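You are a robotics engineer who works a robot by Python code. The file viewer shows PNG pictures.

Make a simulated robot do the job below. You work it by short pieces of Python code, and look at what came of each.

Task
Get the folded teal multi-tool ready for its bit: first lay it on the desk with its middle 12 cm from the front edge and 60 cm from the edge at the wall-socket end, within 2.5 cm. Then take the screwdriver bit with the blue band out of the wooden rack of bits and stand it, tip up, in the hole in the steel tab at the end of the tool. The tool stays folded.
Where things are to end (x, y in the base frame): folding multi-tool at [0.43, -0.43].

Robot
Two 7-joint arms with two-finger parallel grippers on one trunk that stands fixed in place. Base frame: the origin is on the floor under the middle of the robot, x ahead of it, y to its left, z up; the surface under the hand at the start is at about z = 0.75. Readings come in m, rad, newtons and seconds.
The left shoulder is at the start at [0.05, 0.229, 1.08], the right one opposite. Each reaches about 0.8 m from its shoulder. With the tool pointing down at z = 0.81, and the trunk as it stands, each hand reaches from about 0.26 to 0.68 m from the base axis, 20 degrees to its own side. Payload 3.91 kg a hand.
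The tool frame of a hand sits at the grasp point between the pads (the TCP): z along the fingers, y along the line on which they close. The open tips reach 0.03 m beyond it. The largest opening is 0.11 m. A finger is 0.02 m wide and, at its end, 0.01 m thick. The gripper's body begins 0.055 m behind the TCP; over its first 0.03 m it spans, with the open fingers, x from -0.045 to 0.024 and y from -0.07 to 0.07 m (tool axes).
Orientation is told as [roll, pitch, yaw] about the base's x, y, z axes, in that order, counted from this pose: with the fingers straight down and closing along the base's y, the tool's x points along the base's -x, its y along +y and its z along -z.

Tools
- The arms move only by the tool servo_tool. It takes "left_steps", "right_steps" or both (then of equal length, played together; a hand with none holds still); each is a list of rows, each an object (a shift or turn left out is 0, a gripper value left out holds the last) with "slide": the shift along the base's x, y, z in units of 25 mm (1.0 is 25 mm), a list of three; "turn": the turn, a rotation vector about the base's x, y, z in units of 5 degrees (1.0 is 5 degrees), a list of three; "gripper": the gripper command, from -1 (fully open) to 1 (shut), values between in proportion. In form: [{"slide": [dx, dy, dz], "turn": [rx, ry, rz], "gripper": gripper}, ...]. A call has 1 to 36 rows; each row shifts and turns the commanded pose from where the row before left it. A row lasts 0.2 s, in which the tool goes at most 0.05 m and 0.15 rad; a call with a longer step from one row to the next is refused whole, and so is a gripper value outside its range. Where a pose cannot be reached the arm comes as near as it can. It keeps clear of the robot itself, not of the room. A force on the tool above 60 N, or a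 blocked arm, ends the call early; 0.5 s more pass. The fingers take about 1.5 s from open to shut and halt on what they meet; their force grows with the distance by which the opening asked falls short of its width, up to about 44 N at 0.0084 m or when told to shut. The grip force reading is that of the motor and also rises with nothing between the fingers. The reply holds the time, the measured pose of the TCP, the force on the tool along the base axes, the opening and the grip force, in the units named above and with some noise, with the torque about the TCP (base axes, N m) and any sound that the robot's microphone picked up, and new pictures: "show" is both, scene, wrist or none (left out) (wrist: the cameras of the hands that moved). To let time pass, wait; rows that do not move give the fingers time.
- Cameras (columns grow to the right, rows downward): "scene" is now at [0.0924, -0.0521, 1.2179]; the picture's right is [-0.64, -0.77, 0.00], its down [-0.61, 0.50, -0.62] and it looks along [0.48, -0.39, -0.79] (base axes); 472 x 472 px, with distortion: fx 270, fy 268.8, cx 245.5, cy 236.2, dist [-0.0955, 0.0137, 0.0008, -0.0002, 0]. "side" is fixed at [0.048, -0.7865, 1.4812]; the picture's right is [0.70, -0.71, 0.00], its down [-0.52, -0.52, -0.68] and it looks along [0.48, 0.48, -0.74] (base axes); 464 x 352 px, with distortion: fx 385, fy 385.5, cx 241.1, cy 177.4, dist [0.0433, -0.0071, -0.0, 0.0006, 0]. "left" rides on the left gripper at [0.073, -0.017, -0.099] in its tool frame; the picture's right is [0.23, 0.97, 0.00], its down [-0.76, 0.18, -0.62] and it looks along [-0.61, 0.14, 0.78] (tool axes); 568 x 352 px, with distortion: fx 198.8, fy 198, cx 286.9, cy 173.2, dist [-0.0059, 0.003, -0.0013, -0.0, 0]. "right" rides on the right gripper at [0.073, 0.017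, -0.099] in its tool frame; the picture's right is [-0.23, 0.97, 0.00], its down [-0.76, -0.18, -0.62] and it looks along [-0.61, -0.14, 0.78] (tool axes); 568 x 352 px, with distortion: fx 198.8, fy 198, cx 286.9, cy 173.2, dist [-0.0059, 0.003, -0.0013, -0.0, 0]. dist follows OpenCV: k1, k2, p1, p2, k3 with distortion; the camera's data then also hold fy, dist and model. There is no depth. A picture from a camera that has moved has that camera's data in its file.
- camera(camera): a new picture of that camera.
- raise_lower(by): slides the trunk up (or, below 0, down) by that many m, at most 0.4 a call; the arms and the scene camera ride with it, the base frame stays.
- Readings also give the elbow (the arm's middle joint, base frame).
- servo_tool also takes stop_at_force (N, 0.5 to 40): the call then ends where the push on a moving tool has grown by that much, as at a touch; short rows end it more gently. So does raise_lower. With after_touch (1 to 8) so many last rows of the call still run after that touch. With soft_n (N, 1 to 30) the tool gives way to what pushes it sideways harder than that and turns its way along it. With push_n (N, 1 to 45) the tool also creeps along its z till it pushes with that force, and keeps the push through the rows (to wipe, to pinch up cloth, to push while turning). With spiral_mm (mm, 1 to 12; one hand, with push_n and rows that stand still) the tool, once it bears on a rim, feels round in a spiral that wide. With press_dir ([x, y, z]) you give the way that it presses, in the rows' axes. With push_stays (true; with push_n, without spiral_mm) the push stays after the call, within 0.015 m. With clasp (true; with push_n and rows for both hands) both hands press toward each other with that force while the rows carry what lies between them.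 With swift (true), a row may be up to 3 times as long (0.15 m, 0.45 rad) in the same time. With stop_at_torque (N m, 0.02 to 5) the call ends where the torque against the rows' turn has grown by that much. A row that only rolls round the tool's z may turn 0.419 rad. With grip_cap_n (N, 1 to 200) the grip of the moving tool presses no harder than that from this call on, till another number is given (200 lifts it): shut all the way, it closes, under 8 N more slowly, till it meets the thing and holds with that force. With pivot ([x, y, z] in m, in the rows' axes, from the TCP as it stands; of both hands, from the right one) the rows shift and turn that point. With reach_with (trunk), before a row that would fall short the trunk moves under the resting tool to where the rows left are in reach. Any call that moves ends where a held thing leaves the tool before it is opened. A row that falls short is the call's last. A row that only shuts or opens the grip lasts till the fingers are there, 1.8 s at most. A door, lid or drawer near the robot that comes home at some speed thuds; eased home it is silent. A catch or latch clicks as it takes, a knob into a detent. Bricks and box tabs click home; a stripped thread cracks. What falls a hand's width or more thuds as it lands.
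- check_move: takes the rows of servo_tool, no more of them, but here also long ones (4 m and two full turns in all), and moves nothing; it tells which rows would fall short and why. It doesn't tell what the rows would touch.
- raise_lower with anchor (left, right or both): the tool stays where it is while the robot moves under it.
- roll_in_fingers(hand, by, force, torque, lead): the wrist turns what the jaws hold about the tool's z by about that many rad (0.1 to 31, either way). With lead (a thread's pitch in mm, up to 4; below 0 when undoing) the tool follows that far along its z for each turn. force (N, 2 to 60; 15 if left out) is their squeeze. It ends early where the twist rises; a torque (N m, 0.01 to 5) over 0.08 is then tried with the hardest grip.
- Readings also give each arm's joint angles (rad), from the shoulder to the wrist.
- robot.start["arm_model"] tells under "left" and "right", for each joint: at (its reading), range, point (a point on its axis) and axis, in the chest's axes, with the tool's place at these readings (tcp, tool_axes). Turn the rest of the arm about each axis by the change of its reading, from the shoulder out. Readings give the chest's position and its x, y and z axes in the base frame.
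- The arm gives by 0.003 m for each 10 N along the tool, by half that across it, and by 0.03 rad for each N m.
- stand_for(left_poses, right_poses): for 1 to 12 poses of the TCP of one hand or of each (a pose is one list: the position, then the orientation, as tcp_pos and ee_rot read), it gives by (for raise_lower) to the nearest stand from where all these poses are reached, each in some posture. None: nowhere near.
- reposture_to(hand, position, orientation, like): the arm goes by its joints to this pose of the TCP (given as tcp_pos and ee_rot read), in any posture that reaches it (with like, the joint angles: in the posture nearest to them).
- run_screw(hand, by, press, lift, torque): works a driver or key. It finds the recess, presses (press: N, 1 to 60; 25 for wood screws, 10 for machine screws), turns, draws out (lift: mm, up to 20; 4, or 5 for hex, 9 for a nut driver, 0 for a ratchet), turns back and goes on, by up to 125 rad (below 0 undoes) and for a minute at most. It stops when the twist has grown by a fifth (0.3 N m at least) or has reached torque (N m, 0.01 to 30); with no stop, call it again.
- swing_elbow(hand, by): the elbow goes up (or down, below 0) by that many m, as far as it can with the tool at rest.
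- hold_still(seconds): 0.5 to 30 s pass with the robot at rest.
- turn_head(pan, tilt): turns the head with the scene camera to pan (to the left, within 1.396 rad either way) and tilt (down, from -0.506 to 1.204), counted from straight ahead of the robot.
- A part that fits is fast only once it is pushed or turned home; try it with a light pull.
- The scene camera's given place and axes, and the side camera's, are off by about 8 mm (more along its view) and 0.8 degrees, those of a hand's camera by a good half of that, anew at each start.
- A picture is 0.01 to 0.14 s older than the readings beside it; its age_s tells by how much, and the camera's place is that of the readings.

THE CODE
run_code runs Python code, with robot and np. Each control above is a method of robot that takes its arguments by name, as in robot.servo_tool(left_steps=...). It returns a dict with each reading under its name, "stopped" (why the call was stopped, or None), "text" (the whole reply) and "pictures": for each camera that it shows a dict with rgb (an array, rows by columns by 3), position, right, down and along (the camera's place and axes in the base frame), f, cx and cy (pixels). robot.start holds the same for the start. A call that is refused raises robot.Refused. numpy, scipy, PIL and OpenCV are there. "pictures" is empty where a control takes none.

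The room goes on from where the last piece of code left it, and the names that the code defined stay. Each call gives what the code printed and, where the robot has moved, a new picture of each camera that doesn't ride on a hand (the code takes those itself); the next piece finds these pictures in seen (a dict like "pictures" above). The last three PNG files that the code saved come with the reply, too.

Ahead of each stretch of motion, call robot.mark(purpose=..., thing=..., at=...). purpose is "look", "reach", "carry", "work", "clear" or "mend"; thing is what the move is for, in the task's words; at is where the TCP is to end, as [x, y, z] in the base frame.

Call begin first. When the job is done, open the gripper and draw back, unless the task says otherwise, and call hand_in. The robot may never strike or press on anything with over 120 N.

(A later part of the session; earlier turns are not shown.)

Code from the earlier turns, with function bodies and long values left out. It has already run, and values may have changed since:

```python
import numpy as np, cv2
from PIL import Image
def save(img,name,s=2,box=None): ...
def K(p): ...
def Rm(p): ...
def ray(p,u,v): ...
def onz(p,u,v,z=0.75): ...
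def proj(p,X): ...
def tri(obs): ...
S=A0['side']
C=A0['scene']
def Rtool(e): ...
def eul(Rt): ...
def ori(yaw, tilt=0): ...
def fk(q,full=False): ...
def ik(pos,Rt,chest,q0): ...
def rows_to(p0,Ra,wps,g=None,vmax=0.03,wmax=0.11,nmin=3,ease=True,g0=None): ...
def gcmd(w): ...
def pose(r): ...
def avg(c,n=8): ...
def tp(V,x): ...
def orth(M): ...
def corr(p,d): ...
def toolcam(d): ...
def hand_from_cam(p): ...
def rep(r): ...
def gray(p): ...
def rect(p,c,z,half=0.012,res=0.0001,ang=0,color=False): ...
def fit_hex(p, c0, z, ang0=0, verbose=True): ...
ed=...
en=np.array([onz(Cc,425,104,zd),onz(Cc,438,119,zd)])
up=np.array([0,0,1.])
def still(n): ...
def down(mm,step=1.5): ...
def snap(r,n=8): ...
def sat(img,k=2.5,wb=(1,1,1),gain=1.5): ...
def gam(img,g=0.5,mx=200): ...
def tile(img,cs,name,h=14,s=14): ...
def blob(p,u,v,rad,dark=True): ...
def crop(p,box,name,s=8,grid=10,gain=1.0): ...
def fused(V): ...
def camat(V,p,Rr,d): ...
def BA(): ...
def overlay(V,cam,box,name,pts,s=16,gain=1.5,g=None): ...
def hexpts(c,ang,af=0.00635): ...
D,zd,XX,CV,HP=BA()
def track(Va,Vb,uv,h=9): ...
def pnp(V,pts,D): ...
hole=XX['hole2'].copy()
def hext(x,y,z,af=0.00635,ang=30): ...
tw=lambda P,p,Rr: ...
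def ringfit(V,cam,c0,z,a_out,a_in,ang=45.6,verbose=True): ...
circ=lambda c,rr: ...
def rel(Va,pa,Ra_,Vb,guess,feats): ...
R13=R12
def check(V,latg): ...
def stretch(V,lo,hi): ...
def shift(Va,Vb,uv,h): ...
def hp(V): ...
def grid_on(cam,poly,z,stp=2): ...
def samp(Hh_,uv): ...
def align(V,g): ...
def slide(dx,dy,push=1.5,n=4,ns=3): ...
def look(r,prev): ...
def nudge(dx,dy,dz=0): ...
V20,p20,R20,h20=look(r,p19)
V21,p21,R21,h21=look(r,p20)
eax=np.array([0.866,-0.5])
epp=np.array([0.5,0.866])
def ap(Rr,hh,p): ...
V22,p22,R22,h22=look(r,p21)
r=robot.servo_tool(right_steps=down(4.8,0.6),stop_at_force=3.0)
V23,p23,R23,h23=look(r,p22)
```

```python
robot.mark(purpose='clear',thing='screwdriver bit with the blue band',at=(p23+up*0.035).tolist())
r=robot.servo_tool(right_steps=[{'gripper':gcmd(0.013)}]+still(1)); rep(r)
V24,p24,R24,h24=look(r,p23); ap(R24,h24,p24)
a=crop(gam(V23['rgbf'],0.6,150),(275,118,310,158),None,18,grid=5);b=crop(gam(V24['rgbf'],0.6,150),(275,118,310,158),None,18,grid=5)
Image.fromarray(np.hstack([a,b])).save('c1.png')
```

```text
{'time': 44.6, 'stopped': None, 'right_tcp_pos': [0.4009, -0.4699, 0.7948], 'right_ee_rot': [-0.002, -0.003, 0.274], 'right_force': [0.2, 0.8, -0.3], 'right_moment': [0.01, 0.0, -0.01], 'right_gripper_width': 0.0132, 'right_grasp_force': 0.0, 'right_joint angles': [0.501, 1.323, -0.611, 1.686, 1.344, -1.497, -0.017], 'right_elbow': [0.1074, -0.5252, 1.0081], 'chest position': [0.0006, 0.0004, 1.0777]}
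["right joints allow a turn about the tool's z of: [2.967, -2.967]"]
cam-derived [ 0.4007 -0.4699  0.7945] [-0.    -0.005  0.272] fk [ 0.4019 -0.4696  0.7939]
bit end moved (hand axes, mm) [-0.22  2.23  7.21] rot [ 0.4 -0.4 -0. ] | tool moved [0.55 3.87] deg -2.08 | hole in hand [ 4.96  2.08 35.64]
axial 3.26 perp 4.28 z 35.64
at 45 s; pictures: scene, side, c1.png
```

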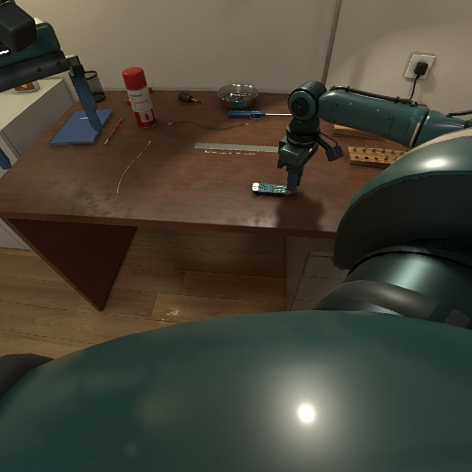

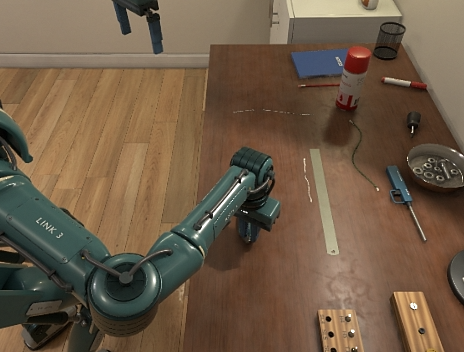

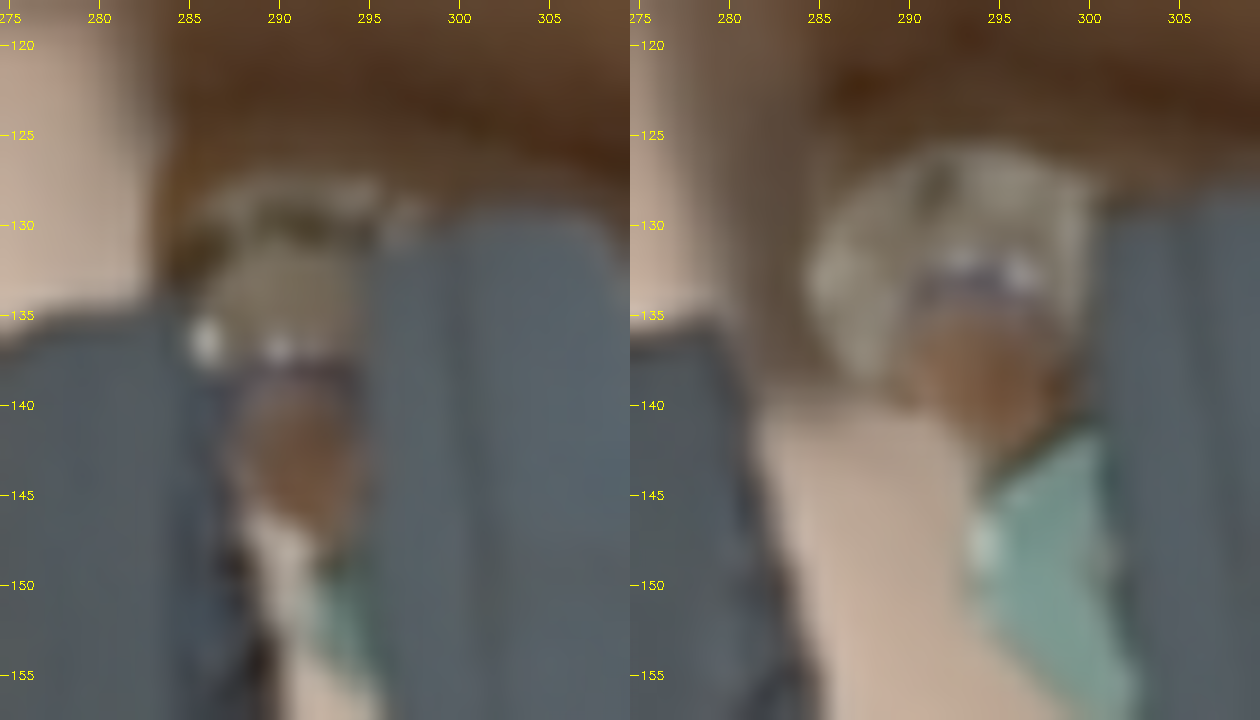

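```python
yv=R13[:,1]
rows=[{'slide':((up*0.002)/0.025).tolist()},{'slide':((up*0.005+yv*0.0012)/0.025).tolist()},{'slide':[0,0,0.4]},{'slide':[0,0,0.6]}]+[{'slide':[0,0,z],'gripper':-1.0} for z in (0.8,0.8,0.6,0.3)]
robot.mark(purpose='clear',thing='screwdriver bit with the blue band',at=(p24+up*0.0945).tolist())
r=robot.servo_tool(right_steps=rows); rep(r)
V25=snap(r,30);S3=avg('side',16);C3=avg('scene',16)
p25,R25=fused(V25);c25=camat(V25,p25,R25,D['r'])
u,v=proj(c25,hole)[0].astype(int)
crop(gam(V25['rgbf'],0.7,220),(u-25,v-20,u+65,v+70),'c1.png',11,grid=10)
a=crop(S3,(225,195,275,250),None,12,gain=1.2,grid=5);b=crop(C3,(247,160,307,215),None,12,gain=1.3,grid=5);Image.fromarray(np.hstack([a,b])).save('c2.png')
save(V25['rgb'],'c3.png',2)
```

```text
{'time': 46.7, 'stopped': None, 'right_tcp_pos': [0.4006, -0.4685, 0.8889], 'right_ee_rot': [0.003, -0.002, 0.272], 'right_force': [1.1, -0.3, 0.3], 'right_moment': [-0.01, 0.0, 0.0], 'right_gripper_width': 0.1098, 'right_grasp_force': 1.3, 'right_joint angles': [0.667, 1.353, -0.524, 1.733, 1.428, -1.747, 0.0], 'right_elbow': [0.1134, -0.5316, 1.0292], 'chest position': [0.0006, 0.0004, 1.0777]}
["right joints allow a turn about the tool's z of: [2.967, -2.967]"]
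cam-derived [ 0.4011 -0.4678  0.8876] [ 0.0046 -0.0007  0.2709] fk [ 0.4021 -0.4681  0.8884]
at 47 s; pictures: scene, side, c1.png, c2.png, c3.png
```

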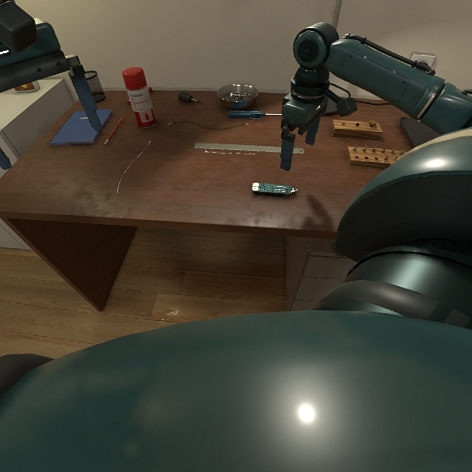

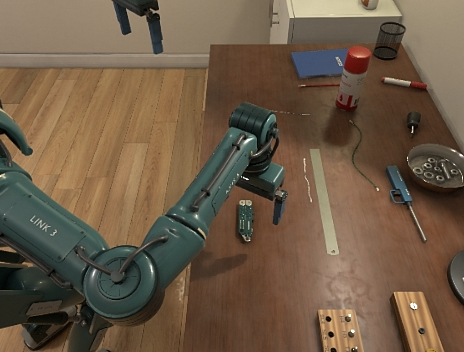

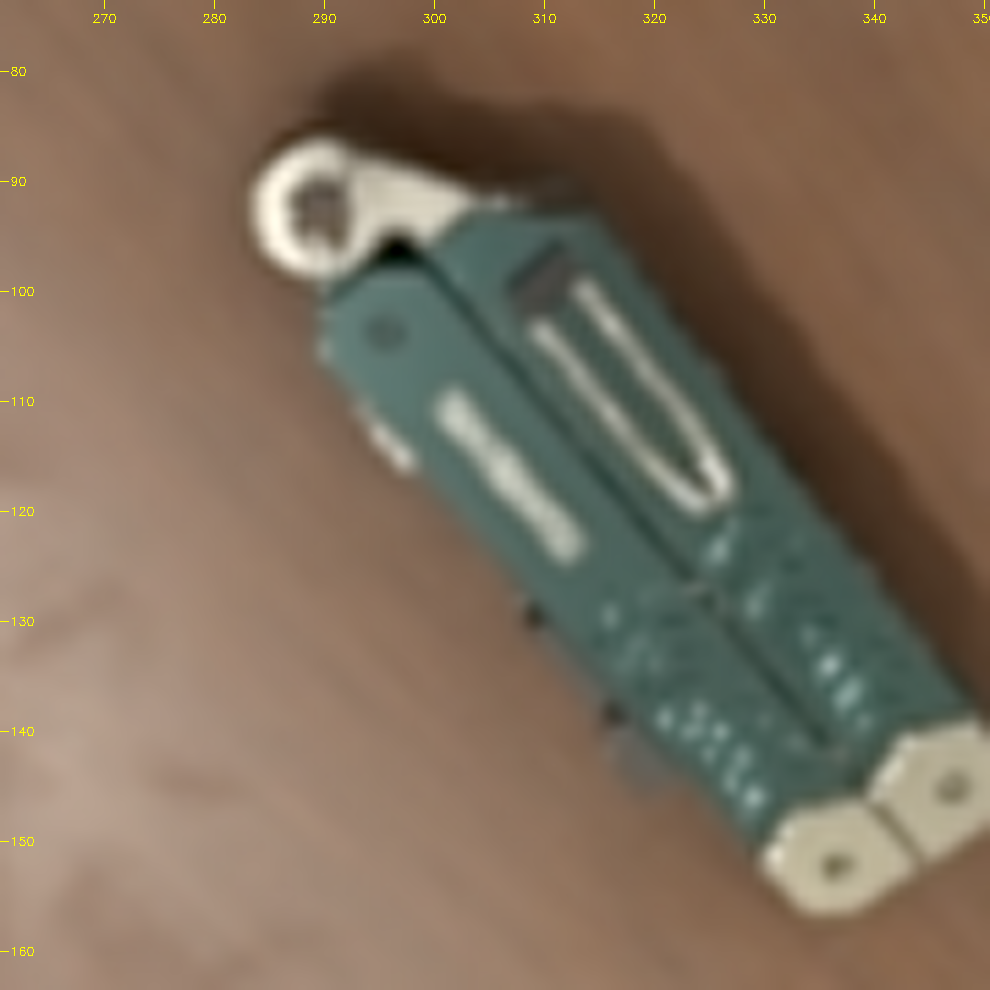

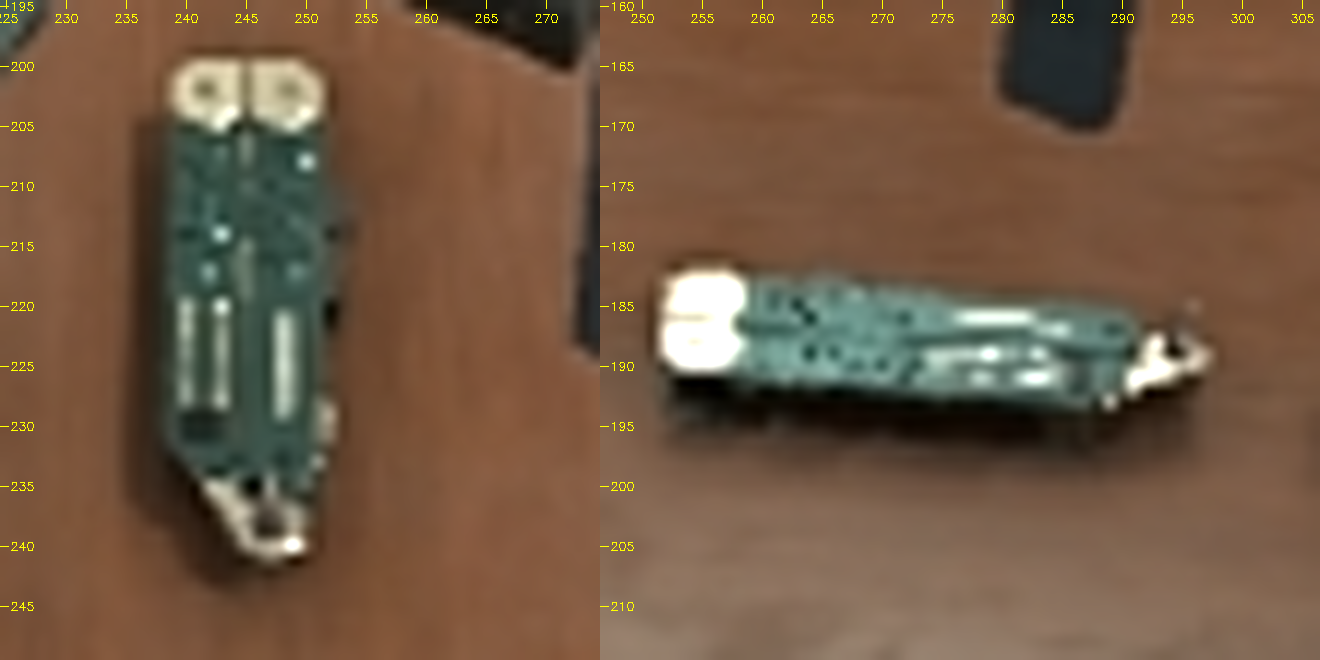

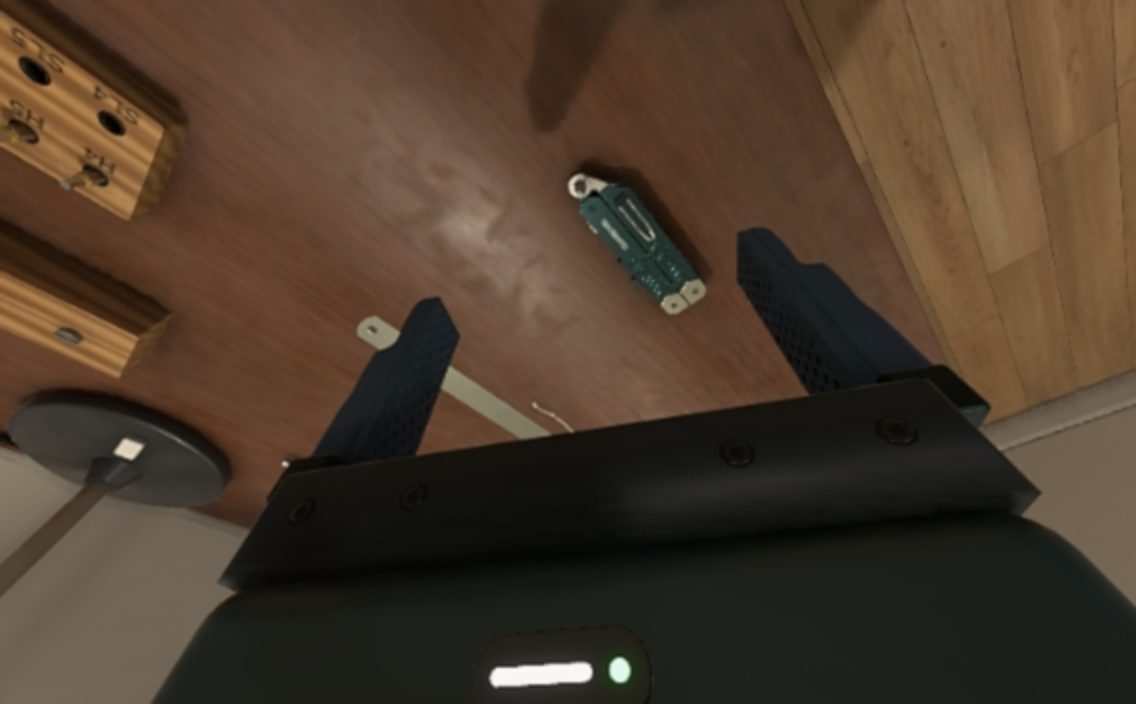

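```python
S3c=corr(S3,D['s']);C3c=corr(C3,D['c'])
hh,_=tri([(c25,289.3,92.4),(S3c,247.0,238.0),(C3c,294.4,188.8)])
tipb=tri([(c25,289.7,95.0),(S3c,247.0,234.5),(C3c,295.9,185.0)]);print('hole',hh,'bit tip',tipb)
a=onz(c25,284.5,87.5,0.7586);b=onz(c25,344,152,0.7628);m=(a+b)/2
print('middle',m,'off goal',np.linalg.norm(m[:2]-[.43,-.43]),'front edge',np.median((m[:2]-ed[:,:2])@np.array([.7071,-.7071])),'socket end',((m[:2]-en[:,:2])@np.array([.7071,.7071])).mean())
d1=np.clip(np.abs(S3['rgbf']-S['rgbf'])*3,0,255).astype(np.uint8);d2=np.clip(np.abs(C3['rgbf']-C['rgbf'])*3,0,255).astype(np.uint8)
save(np.hstack([S['rgb'],S3['rgb'],d1]),'c1.png',1.1); save(np.vstack([C['rgb'][40:240],C3['rgb'][40:240],d2[40:240]]),'c2.png',2)
```

```text
hole [ 0.3947 -0.4686  0.7588] bit tip (array([ 0.3933, -0.4687,  0.773 ]), [0.0009840529989191965, 0.0016173878095358835, 0.0007478085603956566])
middle [ 0.4278 -0.4342  0.7607] off goal 0.004752502193340762 front edge 0.12128508876605483 socket end 0.5992130988744442
at 47 s; pictures: c1.png, c2.png
```

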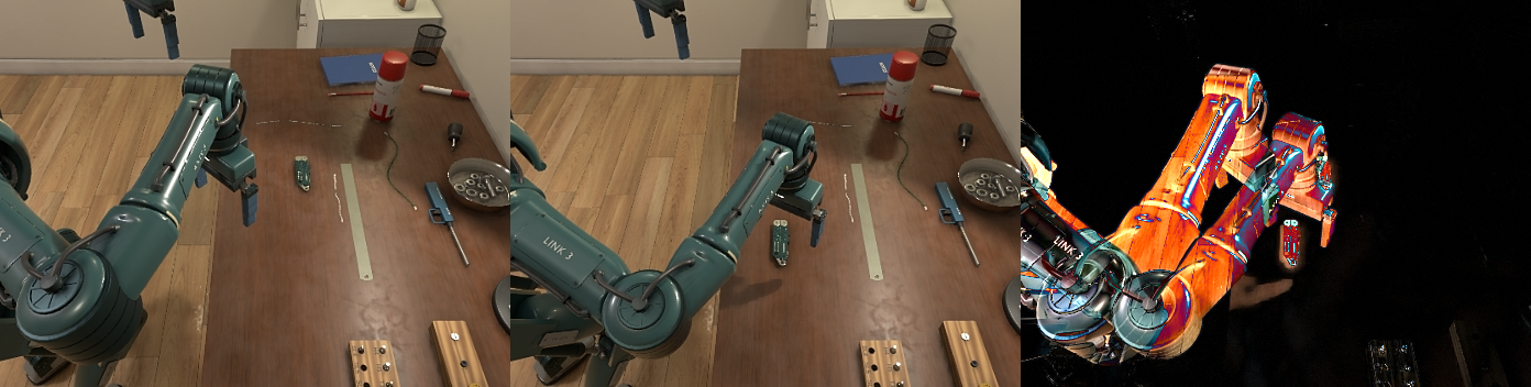

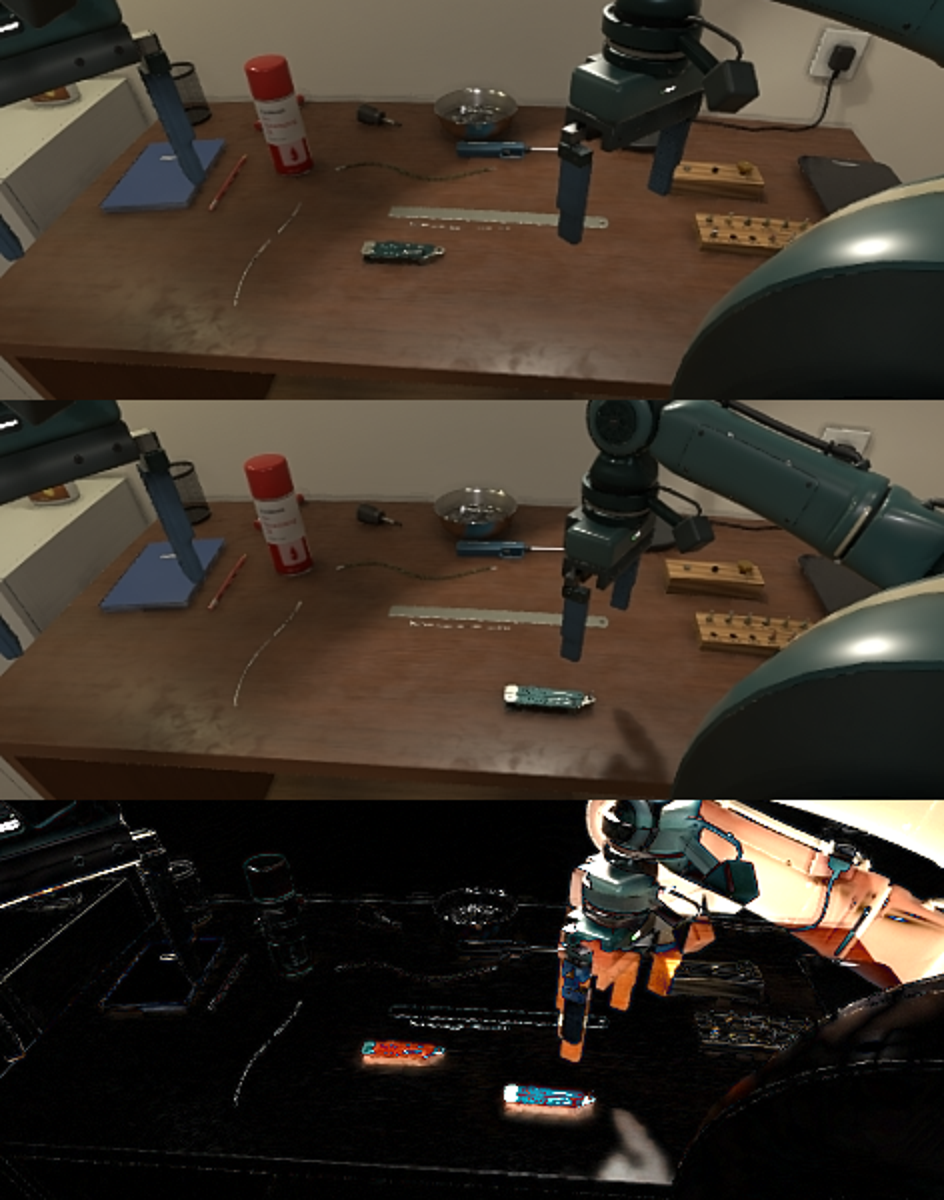

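Request:
hand_in()

```text
Handed in.
```

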